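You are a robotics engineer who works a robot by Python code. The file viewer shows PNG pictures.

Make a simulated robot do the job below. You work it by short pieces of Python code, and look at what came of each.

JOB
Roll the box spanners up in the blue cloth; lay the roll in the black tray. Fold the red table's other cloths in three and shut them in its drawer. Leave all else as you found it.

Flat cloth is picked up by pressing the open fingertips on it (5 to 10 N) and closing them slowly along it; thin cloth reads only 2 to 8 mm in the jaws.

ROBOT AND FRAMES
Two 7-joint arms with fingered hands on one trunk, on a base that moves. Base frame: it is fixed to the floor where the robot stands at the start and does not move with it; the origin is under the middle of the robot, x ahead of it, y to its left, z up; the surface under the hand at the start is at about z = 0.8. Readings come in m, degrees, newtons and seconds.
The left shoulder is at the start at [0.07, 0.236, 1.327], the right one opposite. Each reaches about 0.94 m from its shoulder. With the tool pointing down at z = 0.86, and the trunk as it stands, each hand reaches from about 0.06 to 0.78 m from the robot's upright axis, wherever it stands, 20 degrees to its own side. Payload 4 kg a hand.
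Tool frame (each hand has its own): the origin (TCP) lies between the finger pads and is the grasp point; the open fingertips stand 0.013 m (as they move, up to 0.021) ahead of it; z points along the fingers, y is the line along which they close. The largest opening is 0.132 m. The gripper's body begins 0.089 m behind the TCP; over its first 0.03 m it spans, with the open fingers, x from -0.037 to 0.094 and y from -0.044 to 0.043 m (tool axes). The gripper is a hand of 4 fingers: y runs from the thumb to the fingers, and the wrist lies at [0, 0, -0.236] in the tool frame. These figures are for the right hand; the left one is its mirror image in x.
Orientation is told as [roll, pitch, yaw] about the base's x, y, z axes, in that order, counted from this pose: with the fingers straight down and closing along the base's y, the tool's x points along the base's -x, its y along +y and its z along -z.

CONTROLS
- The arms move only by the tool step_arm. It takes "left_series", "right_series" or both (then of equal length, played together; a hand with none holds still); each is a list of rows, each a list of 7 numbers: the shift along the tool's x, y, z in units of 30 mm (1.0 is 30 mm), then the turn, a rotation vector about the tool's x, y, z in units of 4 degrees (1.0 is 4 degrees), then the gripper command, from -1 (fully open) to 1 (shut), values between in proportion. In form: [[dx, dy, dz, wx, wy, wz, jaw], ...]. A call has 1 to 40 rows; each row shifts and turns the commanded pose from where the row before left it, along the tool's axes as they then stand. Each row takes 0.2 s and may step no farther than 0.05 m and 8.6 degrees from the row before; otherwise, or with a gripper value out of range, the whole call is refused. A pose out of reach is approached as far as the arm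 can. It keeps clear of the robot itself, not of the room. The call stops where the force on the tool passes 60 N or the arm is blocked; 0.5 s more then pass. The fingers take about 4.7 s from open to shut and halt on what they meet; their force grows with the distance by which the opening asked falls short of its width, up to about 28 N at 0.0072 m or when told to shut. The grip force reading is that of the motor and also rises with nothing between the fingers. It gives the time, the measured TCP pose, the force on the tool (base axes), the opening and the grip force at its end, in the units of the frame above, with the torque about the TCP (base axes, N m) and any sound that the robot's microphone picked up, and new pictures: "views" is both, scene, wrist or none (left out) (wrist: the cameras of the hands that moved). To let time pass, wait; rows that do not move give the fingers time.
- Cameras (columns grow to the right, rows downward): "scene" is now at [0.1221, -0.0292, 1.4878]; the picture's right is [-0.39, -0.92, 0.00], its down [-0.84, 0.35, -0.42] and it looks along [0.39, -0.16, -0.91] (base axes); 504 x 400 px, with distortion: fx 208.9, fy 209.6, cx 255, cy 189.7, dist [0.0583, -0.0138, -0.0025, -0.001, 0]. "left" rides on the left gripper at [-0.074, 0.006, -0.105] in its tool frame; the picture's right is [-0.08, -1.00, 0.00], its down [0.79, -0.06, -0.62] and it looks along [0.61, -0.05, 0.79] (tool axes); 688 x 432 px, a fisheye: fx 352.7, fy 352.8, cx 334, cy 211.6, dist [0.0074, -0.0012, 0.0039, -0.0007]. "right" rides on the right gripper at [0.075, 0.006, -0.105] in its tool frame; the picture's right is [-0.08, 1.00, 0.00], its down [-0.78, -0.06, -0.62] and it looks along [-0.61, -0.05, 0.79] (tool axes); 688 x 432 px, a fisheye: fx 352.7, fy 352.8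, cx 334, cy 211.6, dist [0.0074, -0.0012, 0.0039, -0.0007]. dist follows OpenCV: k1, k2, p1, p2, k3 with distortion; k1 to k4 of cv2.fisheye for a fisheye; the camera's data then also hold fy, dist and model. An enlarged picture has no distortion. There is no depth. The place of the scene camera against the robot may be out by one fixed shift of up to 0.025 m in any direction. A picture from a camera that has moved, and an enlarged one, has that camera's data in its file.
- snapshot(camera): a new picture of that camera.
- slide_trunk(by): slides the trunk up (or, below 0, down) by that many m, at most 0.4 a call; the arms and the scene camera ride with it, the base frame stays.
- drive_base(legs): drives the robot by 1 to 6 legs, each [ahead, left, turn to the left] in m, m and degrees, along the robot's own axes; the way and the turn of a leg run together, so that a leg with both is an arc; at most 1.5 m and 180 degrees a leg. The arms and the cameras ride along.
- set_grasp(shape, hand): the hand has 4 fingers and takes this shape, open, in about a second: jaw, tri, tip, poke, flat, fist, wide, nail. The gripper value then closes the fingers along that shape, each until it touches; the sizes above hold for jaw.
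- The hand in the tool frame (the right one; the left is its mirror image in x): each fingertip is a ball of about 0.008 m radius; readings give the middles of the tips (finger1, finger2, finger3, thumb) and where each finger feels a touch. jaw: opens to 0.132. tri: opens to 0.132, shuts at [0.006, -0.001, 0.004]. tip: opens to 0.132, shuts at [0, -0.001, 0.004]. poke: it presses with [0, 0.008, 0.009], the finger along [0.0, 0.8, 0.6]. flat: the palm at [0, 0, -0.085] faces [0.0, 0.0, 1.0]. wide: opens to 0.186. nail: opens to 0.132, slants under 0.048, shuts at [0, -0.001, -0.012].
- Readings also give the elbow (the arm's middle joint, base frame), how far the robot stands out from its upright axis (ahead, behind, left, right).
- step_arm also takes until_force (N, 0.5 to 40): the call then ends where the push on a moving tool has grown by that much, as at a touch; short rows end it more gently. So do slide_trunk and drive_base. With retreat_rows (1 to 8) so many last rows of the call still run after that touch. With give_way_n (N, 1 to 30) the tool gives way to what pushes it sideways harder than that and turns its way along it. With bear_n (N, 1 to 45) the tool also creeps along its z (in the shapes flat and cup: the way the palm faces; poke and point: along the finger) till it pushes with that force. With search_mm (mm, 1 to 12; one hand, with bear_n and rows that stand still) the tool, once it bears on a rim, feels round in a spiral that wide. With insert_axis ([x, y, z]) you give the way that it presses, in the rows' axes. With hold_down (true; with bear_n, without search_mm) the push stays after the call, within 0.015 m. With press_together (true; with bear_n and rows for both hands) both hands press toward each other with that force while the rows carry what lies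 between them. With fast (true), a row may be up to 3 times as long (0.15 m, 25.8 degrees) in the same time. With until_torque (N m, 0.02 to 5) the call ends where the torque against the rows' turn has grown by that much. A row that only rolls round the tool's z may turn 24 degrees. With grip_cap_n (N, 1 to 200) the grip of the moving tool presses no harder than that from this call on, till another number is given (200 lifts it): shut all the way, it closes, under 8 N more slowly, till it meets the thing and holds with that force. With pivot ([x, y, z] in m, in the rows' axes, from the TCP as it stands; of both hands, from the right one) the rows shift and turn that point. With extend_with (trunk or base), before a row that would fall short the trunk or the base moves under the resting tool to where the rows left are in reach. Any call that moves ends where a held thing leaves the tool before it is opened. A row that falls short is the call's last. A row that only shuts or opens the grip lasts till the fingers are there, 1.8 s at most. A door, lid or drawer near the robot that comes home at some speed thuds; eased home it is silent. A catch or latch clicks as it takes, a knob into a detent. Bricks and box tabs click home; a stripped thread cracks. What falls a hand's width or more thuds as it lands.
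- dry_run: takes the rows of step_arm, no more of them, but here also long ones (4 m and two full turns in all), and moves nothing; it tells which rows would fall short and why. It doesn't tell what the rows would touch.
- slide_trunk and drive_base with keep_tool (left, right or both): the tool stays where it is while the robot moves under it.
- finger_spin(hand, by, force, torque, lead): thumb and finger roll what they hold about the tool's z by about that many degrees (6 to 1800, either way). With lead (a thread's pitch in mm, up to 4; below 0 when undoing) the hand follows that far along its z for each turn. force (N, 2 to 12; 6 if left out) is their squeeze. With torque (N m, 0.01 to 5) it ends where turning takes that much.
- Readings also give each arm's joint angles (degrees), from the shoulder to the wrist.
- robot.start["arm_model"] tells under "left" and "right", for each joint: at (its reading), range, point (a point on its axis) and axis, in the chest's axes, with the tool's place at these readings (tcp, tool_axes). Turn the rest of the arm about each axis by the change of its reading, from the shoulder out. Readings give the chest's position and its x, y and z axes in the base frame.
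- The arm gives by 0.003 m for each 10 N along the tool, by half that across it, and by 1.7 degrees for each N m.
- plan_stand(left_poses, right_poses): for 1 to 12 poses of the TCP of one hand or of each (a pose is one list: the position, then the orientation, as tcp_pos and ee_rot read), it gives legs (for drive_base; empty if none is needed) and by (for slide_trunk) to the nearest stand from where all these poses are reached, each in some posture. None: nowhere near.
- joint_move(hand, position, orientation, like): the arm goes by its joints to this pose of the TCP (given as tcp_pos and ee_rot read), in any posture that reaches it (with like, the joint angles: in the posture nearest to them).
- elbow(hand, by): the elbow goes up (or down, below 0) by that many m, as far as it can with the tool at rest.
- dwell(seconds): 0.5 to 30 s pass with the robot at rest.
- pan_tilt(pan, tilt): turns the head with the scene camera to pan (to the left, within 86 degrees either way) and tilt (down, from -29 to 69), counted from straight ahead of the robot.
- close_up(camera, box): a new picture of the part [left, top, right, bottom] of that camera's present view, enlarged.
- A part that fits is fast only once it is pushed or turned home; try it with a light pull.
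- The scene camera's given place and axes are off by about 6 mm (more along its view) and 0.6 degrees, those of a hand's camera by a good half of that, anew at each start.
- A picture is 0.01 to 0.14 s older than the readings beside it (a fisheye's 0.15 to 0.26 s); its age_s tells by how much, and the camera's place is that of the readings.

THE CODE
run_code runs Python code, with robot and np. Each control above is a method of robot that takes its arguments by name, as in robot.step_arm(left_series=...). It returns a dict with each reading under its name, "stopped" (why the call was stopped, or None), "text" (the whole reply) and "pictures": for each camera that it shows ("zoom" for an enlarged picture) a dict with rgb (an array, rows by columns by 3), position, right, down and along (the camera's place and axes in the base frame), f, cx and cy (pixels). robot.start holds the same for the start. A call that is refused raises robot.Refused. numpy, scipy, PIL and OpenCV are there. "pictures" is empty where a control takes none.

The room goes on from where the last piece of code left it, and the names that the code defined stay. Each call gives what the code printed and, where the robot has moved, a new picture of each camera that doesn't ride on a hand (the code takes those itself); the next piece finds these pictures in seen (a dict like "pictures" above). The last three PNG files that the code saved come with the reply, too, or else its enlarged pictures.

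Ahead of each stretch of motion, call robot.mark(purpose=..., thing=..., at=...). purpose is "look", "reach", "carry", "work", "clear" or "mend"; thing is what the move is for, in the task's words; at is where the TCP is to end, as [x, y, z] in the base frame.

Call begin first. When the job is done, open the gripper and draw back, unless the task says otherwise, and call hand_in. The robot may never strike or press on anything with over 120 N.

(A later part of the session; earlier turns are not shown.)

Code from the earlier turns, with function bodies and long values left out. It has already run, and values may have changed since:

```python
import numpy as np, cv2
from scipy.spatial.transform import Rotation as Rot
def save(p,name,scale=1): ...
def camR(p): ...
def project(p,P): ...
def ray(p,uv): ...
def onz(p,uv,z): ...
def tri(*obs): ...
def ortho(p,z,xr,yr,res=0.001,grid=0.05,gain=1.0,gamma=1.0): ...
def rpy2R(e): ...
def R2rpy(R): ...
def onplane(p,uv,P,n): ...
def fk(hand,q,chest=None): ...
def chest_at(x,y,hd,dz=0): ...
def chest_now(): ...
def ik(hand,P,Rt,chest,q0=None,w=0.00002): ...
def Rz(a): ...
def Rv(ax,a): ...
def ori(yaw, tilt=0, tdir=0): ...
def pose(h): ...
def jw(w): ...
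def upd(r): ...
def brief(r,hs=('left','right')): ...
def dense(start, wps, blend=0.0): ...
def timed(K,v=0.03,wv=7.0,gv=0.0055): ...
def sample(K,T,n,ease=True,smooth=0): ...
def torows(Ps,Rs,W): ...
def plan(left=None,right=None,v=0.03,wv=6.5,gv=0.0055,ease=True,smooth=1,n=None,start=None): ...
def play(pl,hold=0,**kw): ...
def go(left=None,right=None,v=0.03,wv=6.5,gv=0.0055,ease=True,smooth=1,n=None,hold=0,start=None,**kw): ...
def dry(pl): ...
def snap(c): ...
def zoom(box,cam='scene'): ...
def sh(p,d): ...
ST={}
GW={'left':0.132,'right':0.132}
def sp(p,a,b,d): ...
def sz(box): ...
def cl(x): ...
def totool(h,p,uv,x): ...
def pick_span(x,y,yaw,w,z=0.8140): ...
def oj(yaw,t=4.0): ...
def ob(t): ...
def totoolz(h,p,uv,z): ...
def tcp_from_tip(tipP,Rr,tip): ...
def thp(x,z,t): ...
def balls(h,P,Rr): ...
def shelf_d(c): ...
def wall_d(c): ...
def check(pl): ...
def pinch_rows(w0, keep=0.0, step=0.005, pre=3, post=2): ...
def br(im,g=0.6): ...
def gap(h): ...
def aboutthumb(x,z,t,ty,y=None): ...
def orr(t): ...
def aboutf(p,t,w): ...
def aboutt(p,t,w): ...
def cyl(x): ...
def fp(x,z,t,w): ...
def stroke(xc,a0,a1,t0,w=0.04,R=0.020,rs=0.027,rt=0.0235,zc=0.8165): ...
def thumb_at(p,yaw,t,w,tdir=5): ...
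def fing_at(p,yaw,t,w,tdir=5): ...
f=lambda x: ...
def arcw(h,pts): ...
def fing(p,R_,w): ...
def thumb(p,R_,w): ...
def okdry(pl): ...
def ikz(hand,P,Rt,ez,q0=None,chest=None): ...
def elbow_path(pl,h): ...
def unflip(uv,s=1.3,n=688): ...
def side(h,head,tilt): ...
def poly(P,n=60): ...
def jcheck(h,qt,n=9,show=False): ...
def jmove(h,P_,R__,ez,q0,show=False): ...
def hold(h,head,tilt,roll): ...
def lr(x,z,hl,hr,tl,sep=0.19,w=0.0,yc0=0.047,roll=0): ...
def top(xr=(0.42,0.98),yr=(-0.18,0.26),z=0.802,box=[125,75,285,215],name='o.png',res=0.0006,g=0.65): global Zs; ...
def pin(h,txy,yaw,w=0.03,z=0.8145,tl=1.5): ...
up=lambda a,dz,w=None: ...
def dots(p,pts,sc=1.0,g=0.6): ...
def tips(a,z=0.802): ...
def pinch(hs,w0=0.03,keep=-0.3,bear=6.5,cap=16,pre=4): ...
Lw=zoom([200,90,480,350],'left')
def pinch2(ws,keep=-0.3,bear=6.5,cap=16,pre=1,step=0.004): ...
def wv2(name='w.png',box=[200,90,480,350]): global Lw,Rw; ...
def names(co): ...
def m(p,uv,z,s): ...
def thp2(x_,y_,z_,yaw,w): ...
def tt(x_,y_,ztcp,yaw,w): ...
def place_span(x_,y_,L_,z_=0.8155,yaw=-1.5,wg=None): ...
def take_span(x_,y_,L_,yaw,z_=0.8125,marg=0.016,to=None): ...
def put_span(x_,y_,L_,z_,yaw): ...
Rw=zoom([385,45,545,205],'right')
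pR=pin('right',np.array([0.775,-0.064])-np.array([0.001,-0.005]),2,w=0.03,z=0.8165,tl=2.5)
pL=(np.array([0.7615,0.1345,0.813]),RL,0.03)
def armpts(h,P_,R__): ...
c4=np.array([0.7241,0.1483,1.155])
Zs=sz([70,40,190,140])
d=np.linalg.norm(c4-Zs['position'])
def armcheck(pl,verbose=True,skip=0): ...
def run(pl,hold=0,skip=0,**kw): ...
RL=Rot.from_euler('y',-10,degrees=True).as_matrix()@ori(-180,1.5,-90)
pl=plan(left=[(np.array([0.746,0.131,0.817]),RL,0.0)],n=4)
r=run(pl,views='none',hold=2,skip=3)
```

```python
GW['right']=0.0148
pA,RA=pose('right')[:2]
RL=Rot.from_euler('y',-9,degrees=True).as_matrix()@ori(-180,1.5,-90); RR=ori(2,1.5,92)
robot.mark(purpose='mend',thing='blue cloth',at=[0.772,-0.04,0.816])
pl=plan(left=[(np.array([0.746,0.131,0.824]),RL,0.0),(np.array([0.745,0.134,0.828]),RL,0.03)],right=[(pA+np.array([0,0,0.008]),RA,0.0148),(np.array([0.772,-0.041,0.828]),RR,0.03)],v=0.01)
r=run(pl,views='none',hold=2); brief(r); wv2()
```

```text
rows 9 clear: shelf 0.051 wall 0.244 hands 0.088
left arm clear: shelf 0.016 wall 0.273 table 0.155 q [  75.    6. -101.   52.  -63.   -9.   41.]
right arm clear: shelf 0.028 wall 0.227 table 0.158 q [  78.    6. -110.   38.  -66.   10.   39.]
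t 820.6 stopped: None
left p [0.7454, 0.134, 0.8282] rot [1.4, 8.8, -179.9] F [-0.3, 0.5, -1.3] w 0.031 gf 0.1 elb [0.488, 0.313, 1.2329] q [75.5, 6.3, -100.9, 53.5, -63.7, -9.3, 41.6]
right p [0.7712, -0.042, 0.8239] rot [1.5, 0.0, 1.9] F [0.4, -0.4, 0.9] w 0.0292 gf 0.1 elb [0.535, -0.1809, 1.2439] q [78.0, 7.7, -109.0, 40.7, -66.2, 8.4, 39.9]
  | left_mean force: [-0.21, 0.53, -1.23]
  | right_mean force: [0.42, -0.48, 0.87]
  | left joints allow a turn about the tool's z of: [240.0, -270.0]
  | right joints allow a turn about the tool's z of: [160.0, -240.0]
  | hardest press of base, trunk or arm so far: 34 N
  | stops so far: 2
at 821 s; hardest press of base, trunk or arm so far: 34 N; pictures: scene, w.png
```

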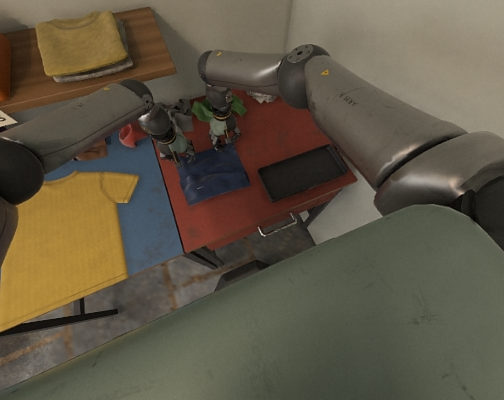

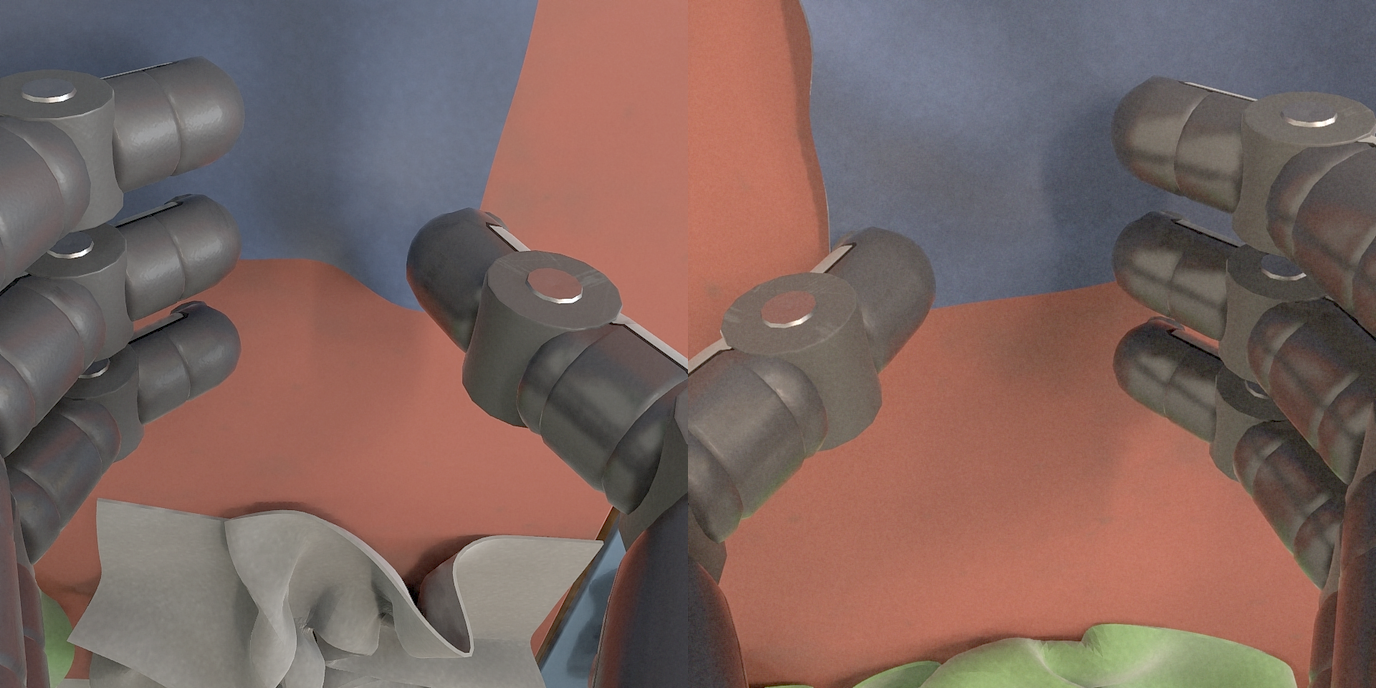

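```python
print('L',[f(onz(Lw,uv,0.798)) for uv in ((245,259),(320,262),(385,298),(415,312),(485,205),(530,30))])
print('R',[f(onz(Rw,uv,0.802)) for uv in ((245,309),(420,284),(140,245),(122,50))])
```

```text
L [[0.7689, 0.1159, 0.798], [0.768, 0.1319, 0.798], [0.7773, 0.147, 0.798], [0.781, 0.1543, 0.798], [0.7494, 0.1633, 0.798], [0.7133, 0.1627, 0.798]]
R [[0.7916, -0.0599, 0.802], [0.7876, -0.0242, 0.802], [0.775, -0.0782, 0.802], [0.7379, -0.0739, 0.802]]
at 821 s; hardest press of base, trunk or arm so far: 34 N; pictures: none, as the robot has not moved
```

```python
RL=Rot.from_euler('y',-6.8,degrees=True).as_matrix()@ori(-180,1.5,-90)
pL=(np.array([0.748,0.1335,0.8145]),RL,0.03); pR=pin('right',np.array([0.778,-0.066])-np.array([0.001,-0.005]),2,w=0.03,z=0.8165,tl=1.5)
pl=plan(left=[pL],right=[pR],v=0.01); r=run(pl,views='none'); brief(r)
assert 'leant' not in r['text']
r=pinch2({'left':0.03},pre=3,keep=0.0,bear=6.5); assert 'leant' not in r['text']
r=pinch2({'right':0.03},pre=4,keep=0.0,bear=9.5); wv2(); print(gap('left'))
```

```text
rows 4 clear: shelf 0.049 wall 0.241 hands 0.092
left arm clear: shelf 0.006 wall 0.262 table 0.155 q [  74.    2. -102.   44.  -63.   -5.   38.]
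right arm clear: shelf 0.026 wall 0.225 table 0.158 q [  77.    4. -112.   32.  -65.   12.   37.]
t 822.6 stopped: None
left p [0.7482, 0.134, 0.8143] rot [1.5, 7.0, -179.9] F [0.0, 0.8, -1.1] w 0.0313 gf 0.1 elb [0.487, 0.2928, 1.2262] q [74.4, 3.0, -101.9, 46.0, -63.5, -6.1, 38.4]
right p [0.7766, -0.0414, 0.8171] rot [1.5, 0.0, 1.9] F [0.1, -0.4, 1.0] w 0.0292 gf 0.0 elb [0.5331, -0.1661, 1.238] q [77.1, 5.3, -110.4, 35.5, -65.6, 10.4, 38.1]
  | left joints allow a turn about the tool's z of: [240.0, -270.0]
  | right joints allow a turn about the tool's z of: [160.0, -240.0]
  | hardest press of base, trunk or arm so far: 34 N
  | stops so far: 2
t 824.3 stopped: stopped in row 5 (left hand): the held thing left the tool; the commanded pose is now the measured one
left p [0.7492, 0.1334, 0.8099] rot [1.8, 6.8, -179.8] F [-0.1, 0.7, -1.0] w 0.0151 gf 16.4 elb [0.4871, 0.2891, 1.224] q [73.9, 2.4, -101.9, 44.4, -63.1, -5.4, 37.6]
  | left_mean force: [-0.43, 0.09, 2.84]
  | right_mean force: [0.47, -0.26, 0.93]
  | left joints allow a turn about the tool's z of: [240.0, -270.0]
  | hardest press of base, trunk or arm so far: 34 N
  | stops so far: 2
  | stopped in row 5 (left hand): the held thing left the tool; the commanded pose is now the measured one
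{'left': 0.0168}
t 828.9 stopped: None
right p [0.7767, -0.0408, 0.813] rot [1.8, 0.0, 1.9] F [-0.8, 0.6, 9.1] w 0.0068 gf 15.8 elb [0.531, -0.1589, 1.2342] q [76.4, 4.1, -111.0, 32.8, -65.1, 11.6, 37.0]
  | left_mean force: [0.07, 0.77, 1.34]
  | left_touch: [[-0.028, 0.0091, 0.0131], -, -, -]
  | right_mean force: [-0.07, 0.12, 8.43]
  | right joints allow a turn about the tool's z of: [160.0, -240.0]
  | hardest press of base, trunk or arm so far: 34 N
  | stops so far: 2
{'right': 0.0168}
0.0245
at 829 s; hardest press of base, trunk or arm so far: 34 N; pictures: scene, w.png
```

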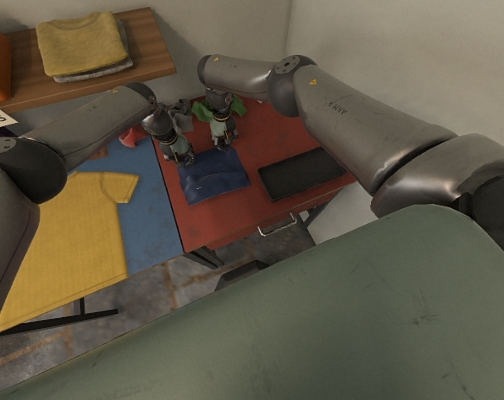

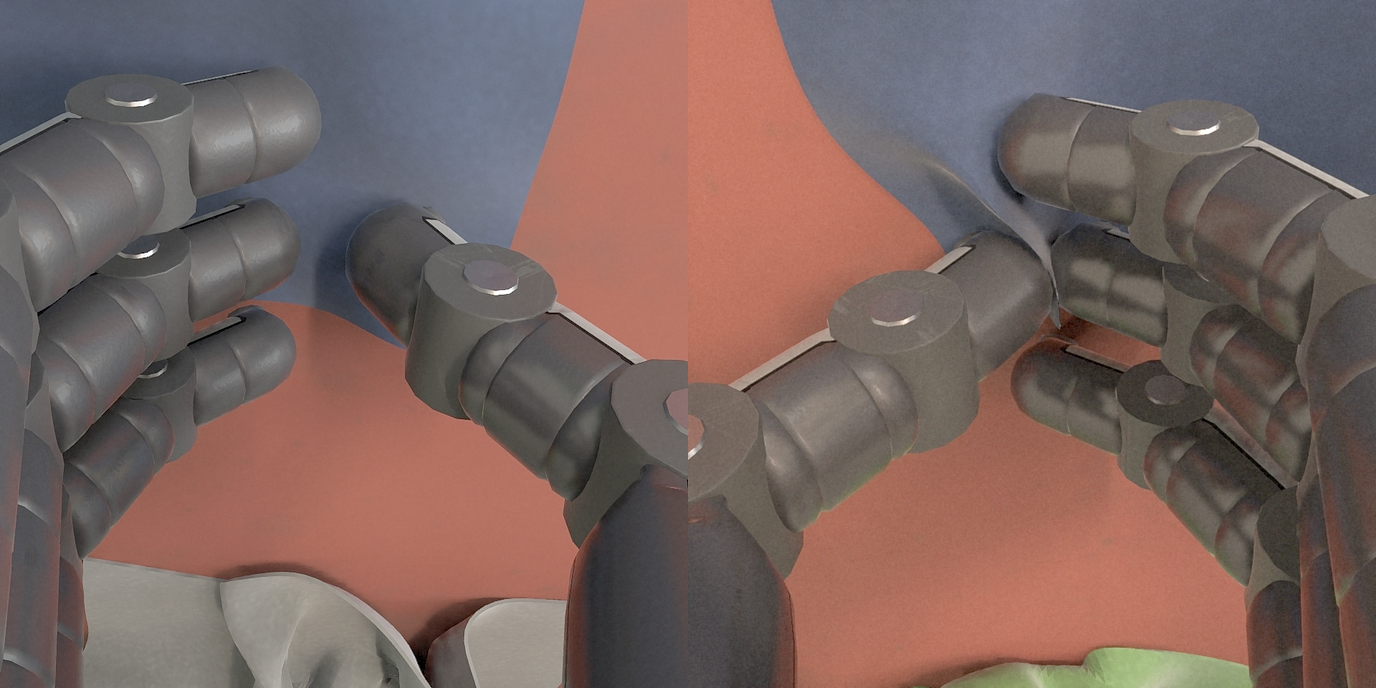

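```python
def pinch3(h,w0,keep=0.0,bear=None,cap=16,pre=3,step=0.004):
    bear=bear or (9.5 if h=='right' else 7.0)
    rows=pinch_rows(w0,keep,step=step,pre=pre,post=1)
    for k in range(3):
        r=upd(robot.step_arm(**{h+'_series':rows},bear_n=bear,grip_cap_n=cap,views='none')); GW[h]=0.0
        print(h,r['stopped'],gap(h),ST[h+'_gripper_width'],ST[h+'_finger_force'],ST[h+'_tcp_pos'],'LEANT' if 'leant' in r['text'] else '')
        if not r['stopped'] or 'left the tool' not in r['stopped']: break
        g=gap(h)-0.0165
        rows=[[0,0,0,0,0,0,1]]*2 if g<0.006 else pinch_rows(g-0.002,keep,step=step,pre=0,post=1)
    return r
GW['left']=0.015; pB,RB=pose('left')[:2]
pl=plan(left=[(pB+np.array([-0.001,0,0.009]),RL,0.015),(np.array([0.748,0.136,0.821]),RL,0.03),(np.array([0.748,0.136,0.8135]),RL,0.03)],v=0.01); r=run(pl,views='none',skip=2); brief(r,('left',))
r=pinch3('left',0.03); wv2(); print(gap('left'),gap('right'))
```

```text
rows 7 clear: shelf 0.045 wall 0.266 hands 0.091
left arm clear: shelf 0.006 wall 0.262 table 0.154 q [  74.    2. -102.   43.  -63.   -5.   37.]
t 831.0 stopped: None
left p [0.7488, 0.1361, 0.8128] rot [1.8, 6.9, -179.8] F [-0.3, 0.5, -1.3] w 0.0292 gf 0.0 elb [0.487, 0.292, 1.225] q [74.1, 2.9, -101.7, 44.7, -63.3, -5.5, 37.5]
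  | left joints allow a turn about the tool's z of: [240.0, -270.0]
  | hardest press of base, trunk or arm so far: 34 N
  | stops so far: 2
left None 0.0126 0.0054 16.2 [0.7499, 0.1329, 0.8098] 
0.0126 0.0179
at 834 s; hardest press of base, trunk or arm so far: 34 N; pictures: scene, w.png
```

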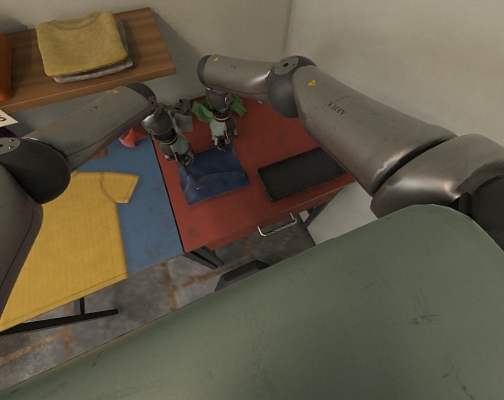

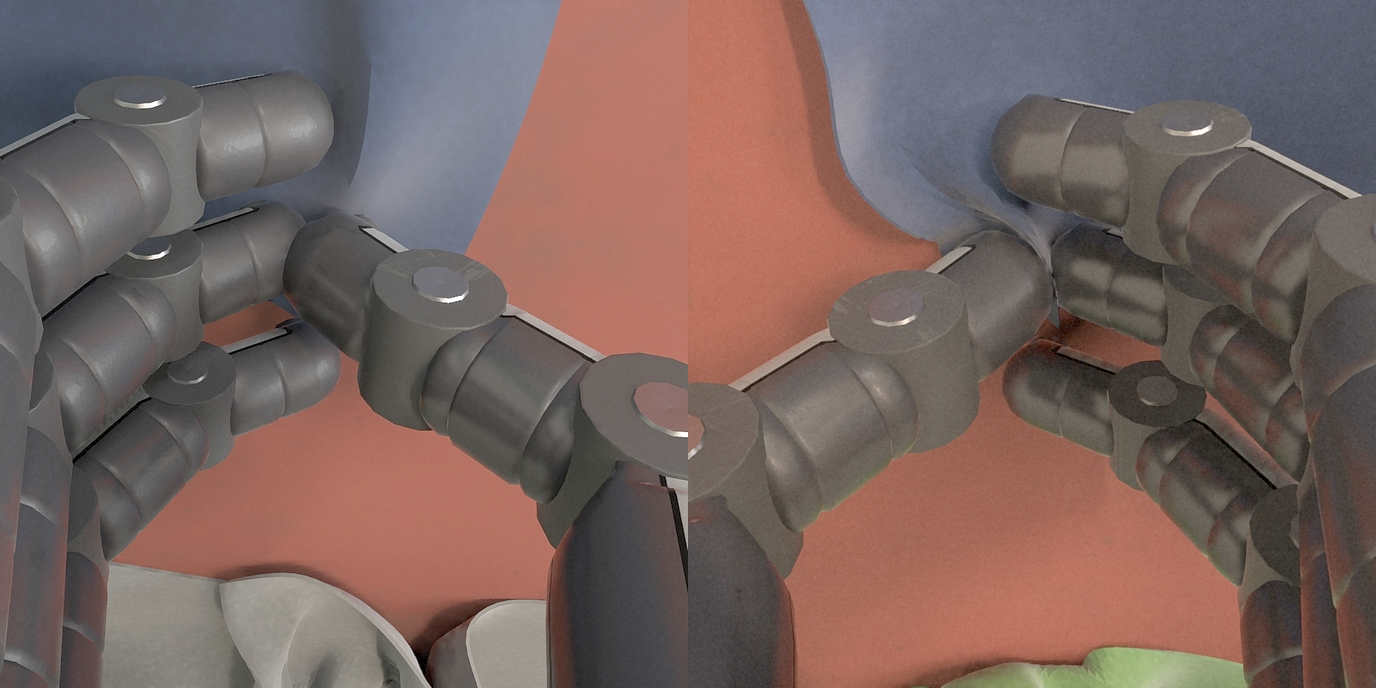

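```python
for dz in (0,-0.06,-0.12,-0.18):
    ch=(chest_now()[0]+np.array([0,0,dz]),chest_now()[1])
    for tl in (0,2):
        R__=Rot.from_euler('y',-tl,degrees=True).as_matrix()@ori(-180,1.5,-90)
        q=np.array(ST['left_joint angles'],float)
        for k in np.linspace(0,1,5):
            chk=(chest_now()[0]+np.array([0,0,dz*k]),chest_now()[1]); q,e,ea,el=ik('left',np.array([0.757,0.135,0.812]),R__,chk,q,w=0.00005)
        pts=fk('left',q,ch)[2]; print(dz,tl,round(float(e),4),np.round(q),f(pts[3]),f(pts[4]),round(float(shelf_d(pts[4])),3),round(float(shelf_d(pts[5])),3))
```

```text
0 0 0.0 [  77.  -14. -140.   21.  -54.   36.   48.] [0.4798, 0.2009, 1.2255] [0.7222, 0.1119, 1.1123] 0.072 0.065
0 2 0.0 [  75.  -12. -125.   21.  -61.   23.   38.] [0.4811, 0.2089, 1.2241] [0.7275, 0.1193, 1.1205] 0.066 0.069
-0.06 0 0.0 [  86.   -7. -128.   38.  -60.   27.   48.] [0.4987, 0.2402, 1.224] [0.7302, 0.1187, 1.1186] 0.063 0.065
-0.06 2 0.0 [  83.   -3. -115.   38.  -66.   15.   41.] [0.4984, 0.2566, 1.2134] [0.733, 0.1284, 1.124] 0.059 0.069
-0.12 0 0.0 [  94.   -3. -125.   46.  -64.   27.   50.] [0.5027, 0.2602, 1.2102] [0.7293, 0.1198, 1.1186] 0.064 0.065
-0.12 2 0.0 [  90.   -0. -112.   47.  -71.   15.   44.] [0.5027, 0.2772, 1.1934] [0.7323, 0.129, 1.124] 0.06 0.069
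-0.18 0 0.0 [ 100.   -2. -124.   51.  -67.   30.   51.] [0.5001, 0.2689, 1.1906] [0.7266, 0.1181, 1.117] 0.067 0.065
-0.18 2 0.0 [  96.    2. -110.   51.  -75.   17.   45.] [0.502, 0.2862, 1.1702] [0.7301, 0.1273, 1.1231] 0.063 0.069
at 834 s; hardest press of base, trunk or arm so far: 34 N; pictures: none, as the robot has not moved
```

```python
pA,RA=pose('right')[:2]; pB,RB=pose('left')[:2]
RL=Rot.from_euler('y',-1,degrees=True).as_matrix()@ori(-180,1.5,-90)
robot.mark(purpose='work',thing='blue cloth',at=[0.715,0.135,0.809])
pl=plan(left=[(np.array([0.732,0.134,0.8088]),Rot.from_euler('y',-4.5,degrees=True).as_matrix()@ori(-180,1.5,-90),0.0),(np.array([0.714,0.135,0.8085]),RL,0.0)],right=[(np.array([0.758,-0.041,0.822]),ori(2),0.0),(np.array([0.74,-0.041,0.826]),ori(2),0.0)],v=0.008)
r=run(pl,views='none',skip=1); brief(r); print(gap('left'),gap('right'),'leant' in r['text'])
pl=plan(left=[(np.array([0.714,0.135,0.82]),RL,0.0),(np.array([0.716,0.137,0.826]),RL,0.03)],v=0.01); r=run(pl,views='none',hold=2); wv2(); o=top(xr=(0.5,0.85),yr=(-0.16,0.2),box=[160,110,285,225],res=0.0005)
```

```text
rows 7 clear: shelf 0.050 wall 0.242 hands 0.088
left arm clear: shelf 0.007 wall 0.264 table 0.150 q [  73.    2. -101.   44.  -68.   -3.   38.]
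right arm clear: shelf 0.028 wall 0.193 table 0.158 q [  78.   12. -108.   52.  -67.    3.   46.]
t 836.7 stopped: None
left p [0.716, 0.1368, 0.8094] rot [1.3, 1.5, 179.7] F [2.3, 0.3, 9.7] w 0.0004 gf 15.9 elb [0.4861, 0.295, 1.222] q [73.6, 3.5, -100.6, 46.8, -68.2, -4.3, 38.4]
right p [0.7396, -0.0421, 0.8219] rot [-0.2, 0.2, 1.9] F [0.9, 0.4, 0.9] w 0.0 gf 16.1 elb [0.535, -0.209, 1.244] q [77.8, 12.5, -106.2, 53.1, -67.9, 1.3, 45.9]
  | left joints allow a turn about the tool's z of: [240.0, -280.0]
  | right joints allow a turn about the tool's z of: [150.0, -240.0]
  | hardest press of base, trunk or arm so far: 34 N
  | stops so far: 2
0.0126 0.0162 False
rows 9 clear: shelf 0.048 wall 0.287 hands 0.088
left arm clear: shelf 0.008 wall 0.264 table 0.151 q [  75.    4. -100.   47.  -70.   -3.   39.]
at 838 s; hardest press of base, trunk or arm so far: 34 N; pictures: scene, w.png, o.png
```

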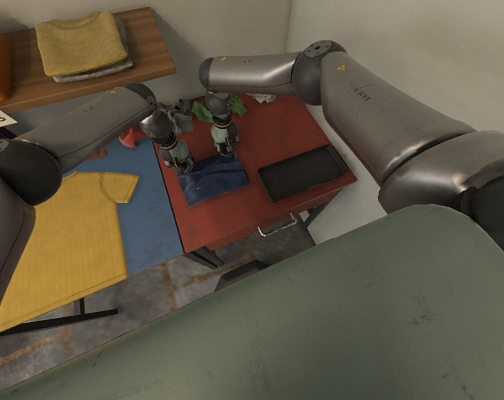

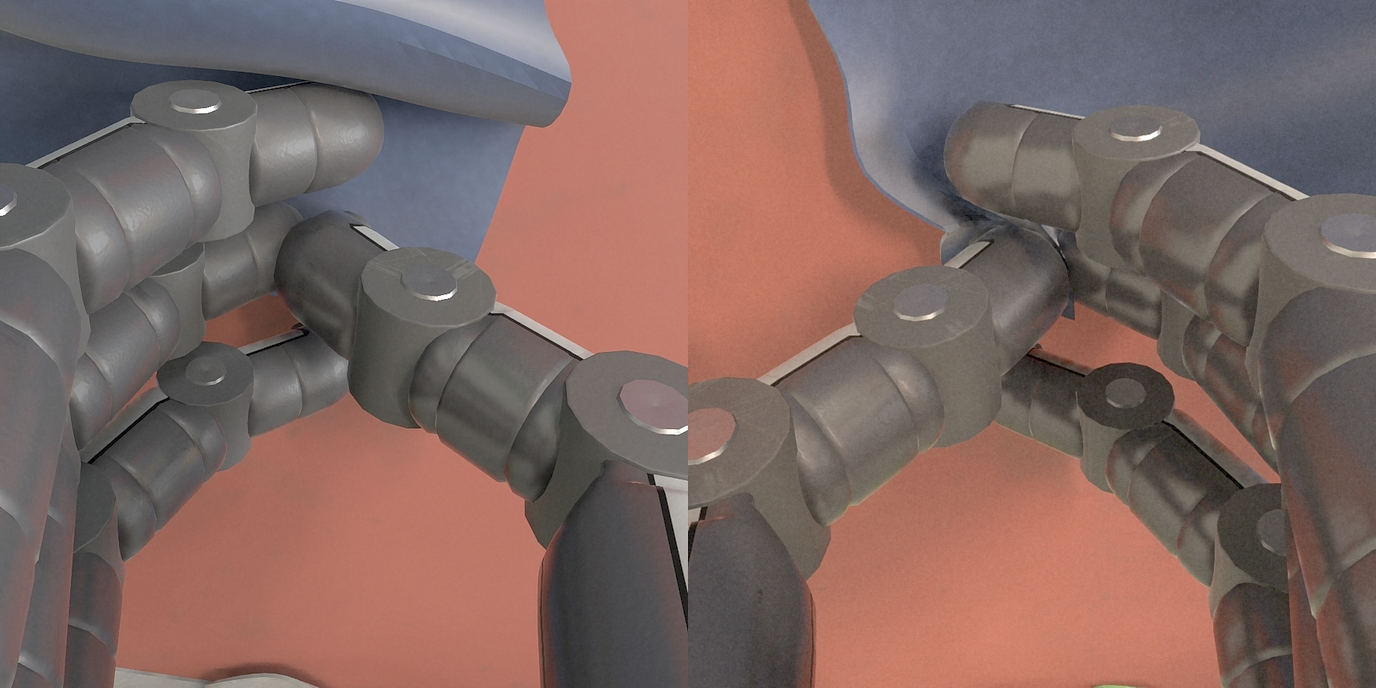

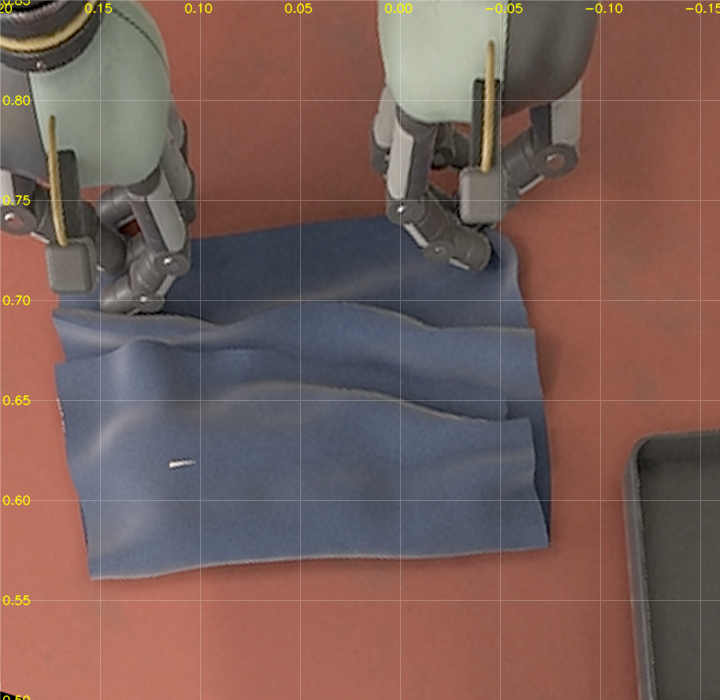

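```python
brief(r); print(GW,gap('left'),gap('right'))
```

```text
t 837.8 stopped: stopped in row 1 (left hand): the held thing left the tool; the commanded pose is now the measured one
left p [0.7151, 0.1369, 0.8107] rot [1.4, 1.1, 179.7] F [0.3, 0.6, 0.1] w 0.0 gf 15.9 elb [0.486, 0.2962, 1.2231] q [73.7, 3.6, -100.4, 47.0, -68.7, -4.0, 38.4]
right p [0.7399, -0.042, 0.8219] rot [-0.2, 0.2, 1.9] F [0.9, 0.2, 0.8] w 0.0 gf 15.8 elb [0.5361, -0.2099, 1.2451] q [77.8, 12.6, -106.2, 53.3, -67.9, 1.2, 46.0]
  | left joints allow a turn about the tool's z of: [240.0, -280.0]
  | hardest press of base, trunk or arm so far: 34 N
  | stops so far: 2
  | stopped in row 1 (left hand): the held thing left the tool; the commanded pose is now the measured one
{'left': 0.03, 'right': 0.0} 0.0117 0.0164
at 838 s; hardest press of base, trunk or arm so far: 34 N; pictures: none, as the robot has not moved
```

```python
GW['left']=0.0
pl=plan(left=[(np.array([0.716,0.137,0.82]),RL,0.0),(np.array([0.72,0.138,0.826]),RL,0.03)],v=0.01); r=run(pl,views='none',hold=2); brief(r,('left',)); wv2()
```

```text
rows 9 clear: shelf 0.044 wall 0.283 hands 0.089
left arm clear: shelf 0.005 wall 0.260 table 0.152 q [  75.    3. -100.   45.  -70.   -3.   38.]
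Traceback (most recent call last):
  File "code284", line 2, in <module>
    pl=plan(left=[(np.array([0.716,0.137,0.82]),RL,0.0),(np.array([0.72,0.138,0.826]),RL,0.03)],v=0.01); r=run(pl,views='none',hold=2); brief(r,('left',)); wv2()
                                                                                                           ~~~^^^^^^^^^^^^^^^^^^^^^^^^
  File "code276", line 16, in run
    c=check(pl); assert min(c)>0.002,'clearance'; assert armcheck(pl,skip=skip)>0.005,'arm clearance'; assert okdry(pl),'reach'
                                                         ^^^^^^^^^^^^^^^^^^^^^^^^^^^^
AssertionError: arm clearance
at 838 s; hardest press of base, trunk or arm so far: 34 N; pictures: none, as the robot has not moved
```

```python
RL=Rot.from_euler('y',-2.5,degrees=True).as_matrix()@ori(-180,1.5,-90)
pl=plan(left=[(np.array([0.716,0.137,0.82]),RL,0.0),(np.array([0.718,0.138,0.826]),RL,0.03)],v=0.01); r=run(pl,views='none',hold=2); brief(r,('left',)); wv2()
```

```text
rows 9 clear: shelf 0.052 wall 0.287 hands 0.090
left arm clear: shelf 0.009 wall 0.265 table 0.152 q [  75.    5. -100.   50.  -69.   -5.   40.]
t 841.3 stopped: None
left p [0.7179, 0.1381, 0.825] rot [1.4, 2.6, -180.0] F [0.0, 0.7, -1.2] w 0.0292 gf 0.0 elb [0.4868, 0.3099, 1.2303] q [74.8, 5.8, -99.2, 51.7, -69.2, -6.2, 40.7]
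  | left_mean force: [-0.03, 0.69, -1.01]
  | right_mean force: [0.8, -0.22, 0.87]
  | left joints allow a turn about the tool's z of: [240.0, -290.0]
  | hardest press of base, trunk or arm so far: 34 N
  | stops so far: 2
at 841 s; hardest press of base, trunk or arm so far: 34 N; pictures: scene, w.png
```

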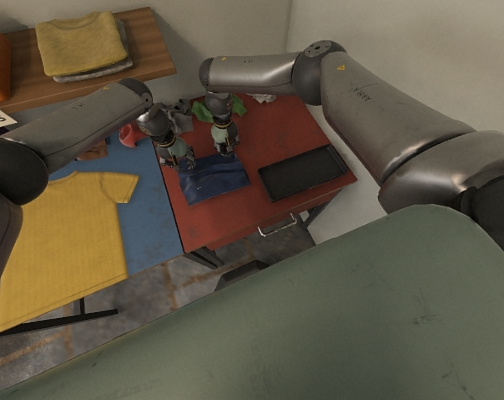

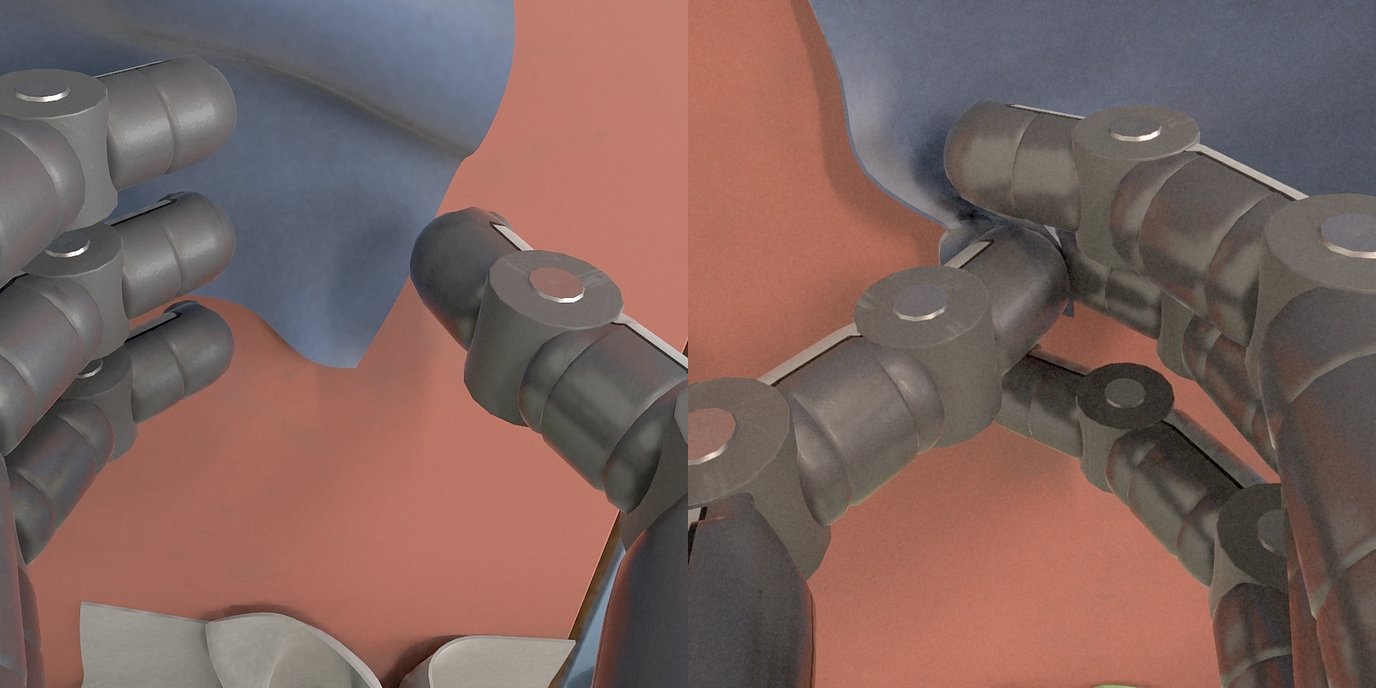

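```python
print('L',[f(onz(Lw,uv,0.799)) for uv in ((357,367),(305,358),(250,312),(190,297),(410,280),(460,165))])
for x_,tl in ((0.725,3),(0.728,4),(0.732,4),(0.735,5)):
    armpts('left',np.array([x_,0.122,0.812]),Rot.from_euler('y',-tl,degrees=True).as_matrix()@ori(-180,1.5,-90))
```

```text
L [[0.7609, 0.1463, 0.799], [0.7593, 0.1343, 0.799], [0.7469, 0.1218, 0.799], [0.744, 0.109, 0.799], [0.7351, 0.1547, 0.799], [0.7078, 0.16, 0.799]]
[  74.    1. -101.   43.  -67.   -4.   38.] [(3, [0.4892, 0.2788, 1.2214], 0.303), (4, [0.712, 0.1348, 1.1262], 0.08), (5, [0.7125, 0.1282, 1.048], 0.097), (6, [0.7155, 0.1267, 0.9931], 0.134)]
[  74.    1. -101.   44.  -66.   -5.   38.] [(3, [0.4891, 0.282, 1.2212], 0.302), (4, [0.7104, 0.1358, 1.1259], 0.081), (5, [0.7114, 0.1282, 1.0477], 0.098), (6, [0.7153, 0.1267, 0.9929], 0.134)]
[  74.    0. -101.   42.  -66.   -4.   38.] [(3, [0.4892, 0.2764, 1.2216], 0.303), (4, [0.7136, 0.135, 1.1259], 0.078), (5, [0.7154, 0.1282, 1.0477], 0.095), (6, [0.7193, 0.1267, 0.9929], 0.132)]
[  74.    1. -101.   43.  -65.   -5.   38.] [(3, [0.4891, 0.2796, 1.2214], 0.302), (4, [0.712, 0.136, 1.1255], 0.08), (5, [0.7143, 0.1282, 1.0474], 0.096), (6, [0.7191, 0.1267, 0.9927], 0.133)]
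at 841 s; hardest press of base, trunk or arm so far: 34 N; pictures: none, as the robot has not moved
```

```python
RL=Rot.from_euler('y',-3.5,degrees=True).as_matrix()@ori(-177,1.5,-87)
robot.mark(purpose='reach',thing='blue cloth',at=[0.729,0.12,0.81])
pl=plan(left=[(np.array([0.729,0.120,0.822]),RL,0.03),(np.array([0.729,0.120,0.813]),RL,0.03)],v=0.01); r=run(pl,views='none'); brief(r,('left',))
r=pinch3('left',0.03,bear=8.5); wv2(); print(gap('left'),gap('right'))
```

```text
rows 6 clear: shelf 0.050 wall 0.280 hands 0.072
left arm clear: shelf 0.008 wall 0.265 table 0.154 q [  73.    0. -100.   42.  -67.   -5.   40.]
t 842.9 stopped: None
left p [0.7292, 0.1195, 0.8138] rot [1.8, 3.7, -177.1] F [0.0, 0.8, -0.9] w 0.0295 gf 0.0 elb [0.487, 0.2829, 1.222] q [73.5, 1.4, -99.5, 44.8, -67.2, -6.0, 41.2]
  | left joints allow a turn about the tool's z of: [240.0, -260.0]
  | hardest press of base, trunk or arm so far: 34 N
  | stops so far: 2
left None 0.0163 0.0061 16.1 [0.7299, 0.1185, 0.8084] 
0.0163 0.0164
at 848 s; hardest press of base, trunk or arm so far: 34 N; pictures: scene, w.png
```

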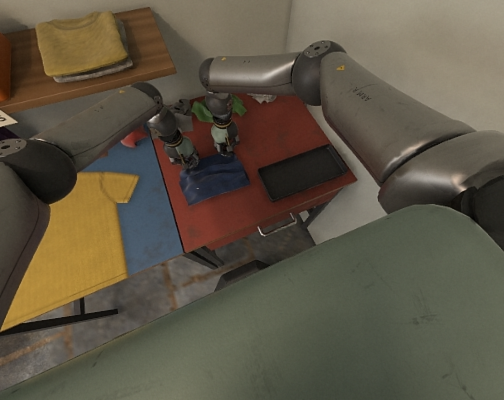

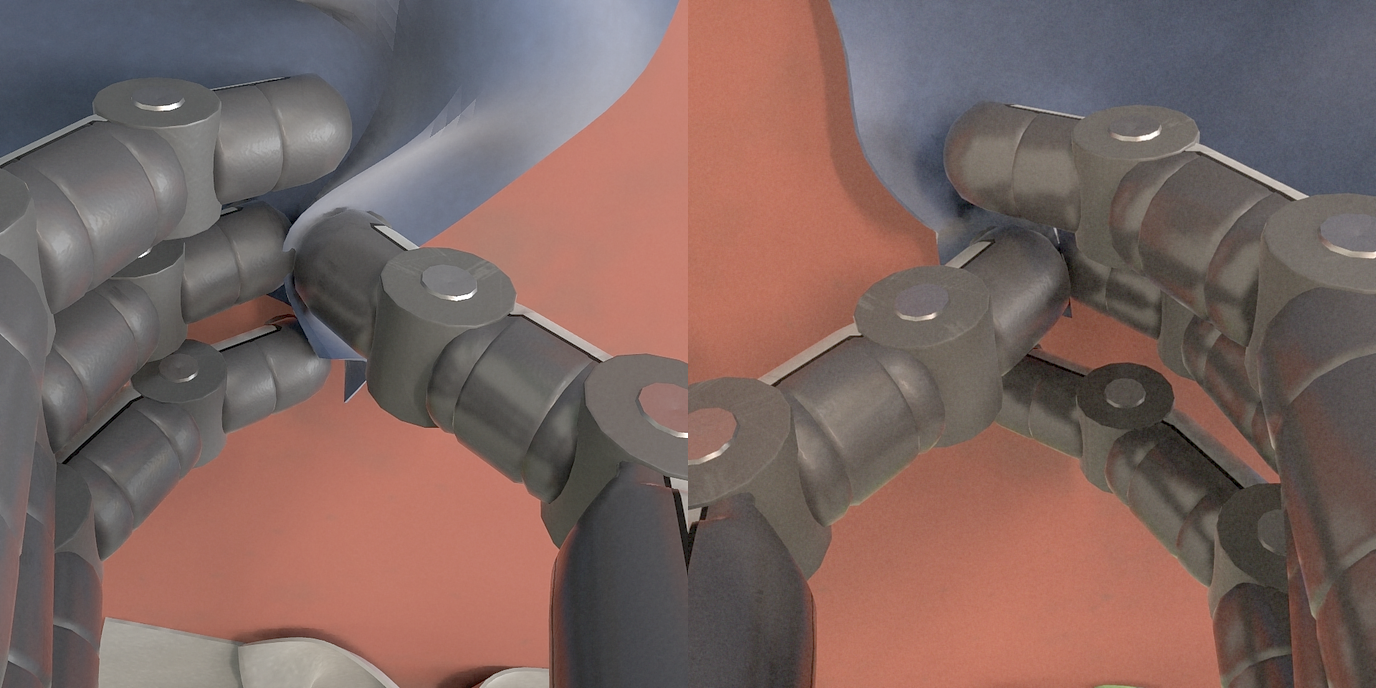

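```python
robot.mark(purpose='work',thing='blue cloth',at=[0.545,0.038,0.838])
def oL(t): return Rot.from_euler('y',-t,degrees=True).as_matrix()@ori(-177)
pl=plan(left=[(np.array([0.720,0.121,0.83]),oL(5),0.0),(np.array([0.695,0.123,0.872]),oL(5),0.0),(np.array([0.648,0.122,0.912]),oL(3),0.0),(np.array([0.60,0.12,0.906]),oL(0),0.0),(np.array([0.558,0.118,0.868]),oL(0),0.0)],
        right=[(np.array([0.732,-0.043,0.84]),ori(2),0.0),(np.array([0.708,-0.044,0.878]),ori(2),0.0),(np.array([0.662,-0.046,0.917]),ori(2),0.0),(np.array([0.612,-0.048,0.911]),ori(2),0.0),(np.array([0.568,-0.05,0.872]),ori(2),0.0)],v=0.014)
r=run(pl,views='none',hold=2); brief(r); print(gap('left'),gap('right'))
wv2(box=[130,100,560,432]); o=top(xr=(0.45,0.80),yr=(-0.16,0.2),box=[160,110,285,225],res=0.0005)
```

```text
rows 20 clear: shelf 0.057 wall 0.279 hands 0.072
left arm clear: shelf 0.009 wall 0.265 table 0.149 q [ 74.  18. -95.  95. -81. -16.  74.]
right arm clear: shelf 0.042 wall 0.084 table 0.163 q [  79.   31. -102.  105.  -76.  -14.   77.]
t 852.1 stopped: None
left p [0.5572, 0.1182, 0.8647] rot [-0.1, -0.2, -177.0] F [0.3, 0.6, -1.2] w 0.0 gf 16.2 elb [0.4869, 0.3699, 1.2859] q [85.5, 15.5, -111.0, 98.2, -68.7, -7.4, 79.9]
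right p [0.5685, -0.0497, 0.8724] rot [0.2, 0.0, 1.9] F [0.6, -0.1, 0.8] w 0.0 gf 16.1 elb [0.5251, -0.308, 1.295] q [86.7, 29.1, -111.5, 106.9, -68.4, -9.5, 79.9]
  | left_mean force: [0.36, 0.78, -1.19]
  | right_mean force: [0.7, -0.16, 0.77]
  | left joints allow a turn about the tool's z of: [270.0, -90.0]
  | right joints allow a turn about the tool's z of: [90.0, -260.0]
  | hardest press of base, trunk or arm so far: 34 N
  | stops so far: 2
0.0158 0.0164
at 852 s; hardest press of base, trunk or arm so far: 34 N; pictures: scene, w.png, o.png
```

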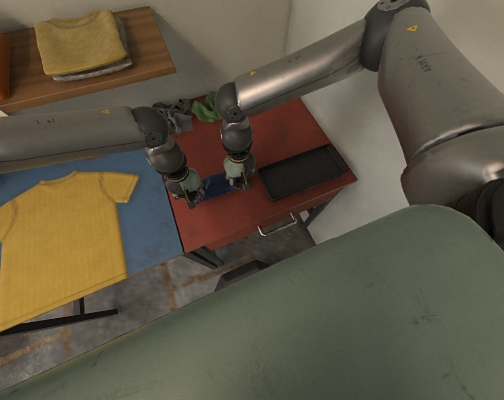

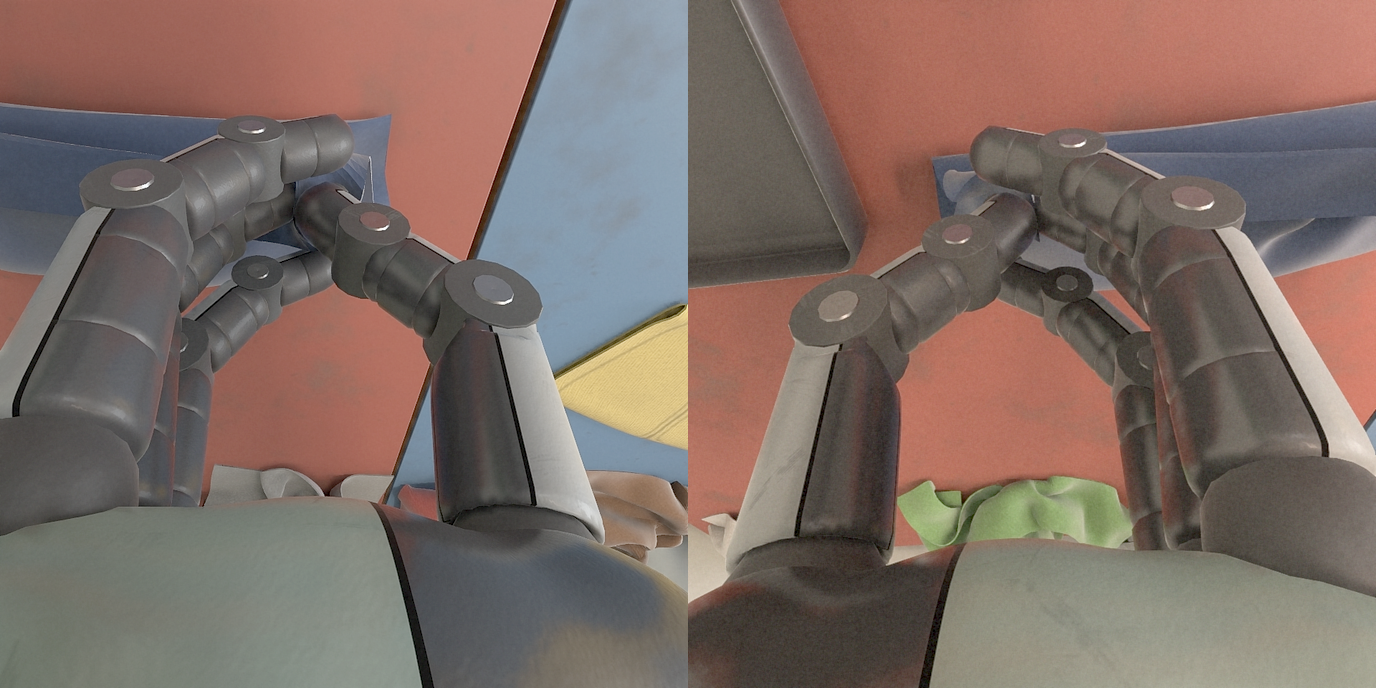

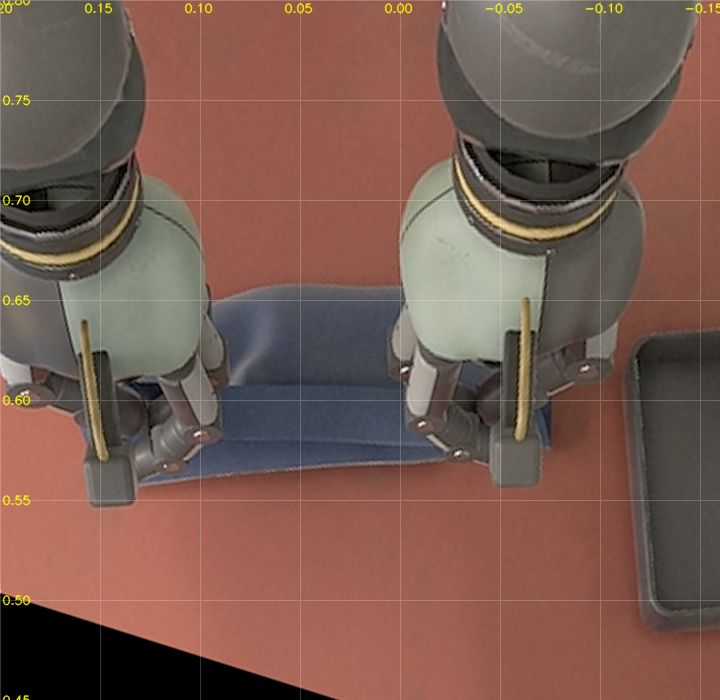

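```python
def oR(t,y=2): return Rot.from_euler('y',-t,degrees=True).as_matrix()@ori(y)
pl=plan(left=[(np.array([0.545,0.118,0.856]),oL(22),0.0),(np.array([0.533,0.118,0.848]),oL(45),0.0)],right=[(np.array([0.555,-0.051,0.862]),oR(22),0.0),(np.array([0.543,-0.052,0.853]),oR(45),0.0)],v=0.012,wv=5)
r=run(pl,views='none',hold=2); brief(r); print(gap('left'),gap('right'))
wv2(box=[130,30,560,380]); o=top(xr=(0.45,0.80),yr=(-0.16,0.2),box=[160,110,285,225],res=0.0005)
```

```text
rows 12 clear: shelf 0.192 wall 0.358 hands 0.075
left arm clear: shelf 0.160 wall 0.411 table 0.136 q [  82.   -6. -137.  115.  -83.  -65.  138.]
right arm clear: shelf 0.180 wall 0.090 table 0.145 q [  87.   -6. -146.  121.  -83.  -60.  151.]
left hand would fall short: row 11 (row 11: the arm would meet the other arm; short by 0.002 m and 4.0 degrees; another posture of the arm reaches the last pose; with extend_with the robot looks for a place from which the rows are in reach)
left fingertips at the last pose, as now bent (base frame): [[0.518, 0.117, 0.83], [0.539, 0.105, 0.843], [0.551, 0.12, 0.862], [0.534, 0.12, 0.846]]
right fin
Traceback (most recent call last):
  File "code289", line 3, in <module>
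    r=run(pl,views='none',hold=2); brief(r); print(gap('left'),gap('right'))
  File "code276", line 16, in run
    c=check(pl); assert min(c)>0.002,'clearance'; assert armcheck(pl,skip=skip)>0.005,'arm clearance'; assert okdry(pl),'reach'
                                                                                                              ~~~~~^^^^
AssertionError: reach
at 852 s; hardest press of base, trunk or arm so far: 34 N; pictures: scene
```

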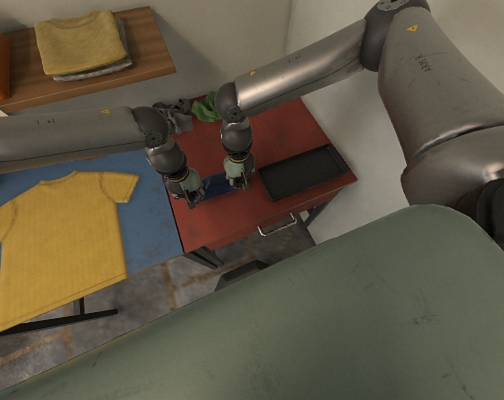

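```python
pl=plan(left=[(np.array([0.545,0.118,0.856]),oL(15),0.0),(np.array([0.533,0.118,0.848]),oL(30),0.0)],right=[(np.array([0.555,-0.051,0.862]),oR(15),0.0),(np.array([0.543,-0.052,0.853]),oR(30),0.0)],v=0.012,wv=5)
r=run(pl,views='none',hold=2); brief(r); print(gap('left'),gap('right'))
wv2(box=[130,30,560,380]); o=top(xr=(0.45,0.80),yr=(-0.16,0.2),box=[160,110,285,225],res=0.0005)
```

```text
rows 9 clear: shelf 0.192 wall 0.358 hands 0.075
left arm clear: shelf 0.160 wall 0.411 table 0.165 q [  81.   13. -121.  117.  -68.  -52.  101.]
right arm clear: shelf 0.180 wall 0.090 table 0.170 q [  81.   22. -122.  122.  -74.  -55.  106.]
t 854.8 stopped: None
left p [0.5329, 0.1179, 0.848] rot [1.7, 29.9, -176.4] F [-1.2, -0.3, -1.3] w 0.0 gf 15.6 elb [0.4859, 0.3539, 1.2559] q [81.0, 12.4, -121.6, 116.7, -68.2, -52.3, 102.4]
right p [0.5428, -0.0522, 0.8525] rot [-1.5, -29.9, 2.7] F [0.4, 0.4, 0.8] w 0.0 gf 16.0 elb [0.5299, -0.2691, 1.255] q [80.5, 21.9, -122.1, 122.5, -74.1, -55.0, 107.1]
  | left_mean force: [-1.14, -0.2, -1.21]
  | right_mean force: [0.5, 0.45, 0.9]
  | left joints allow a turn about the tool's z of: [290.0, -80.0]
  | right joints allow a turn about the tool's z of: [70.0, -290.0]
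  | hardest press of base, trunk or arm so far: 34 N
  | stops so far: 2
0.0158 0.0164
at 855 s; hardest press of base, trunk or arm so far: 34 N; pictures: scene, w.png, o.png
```

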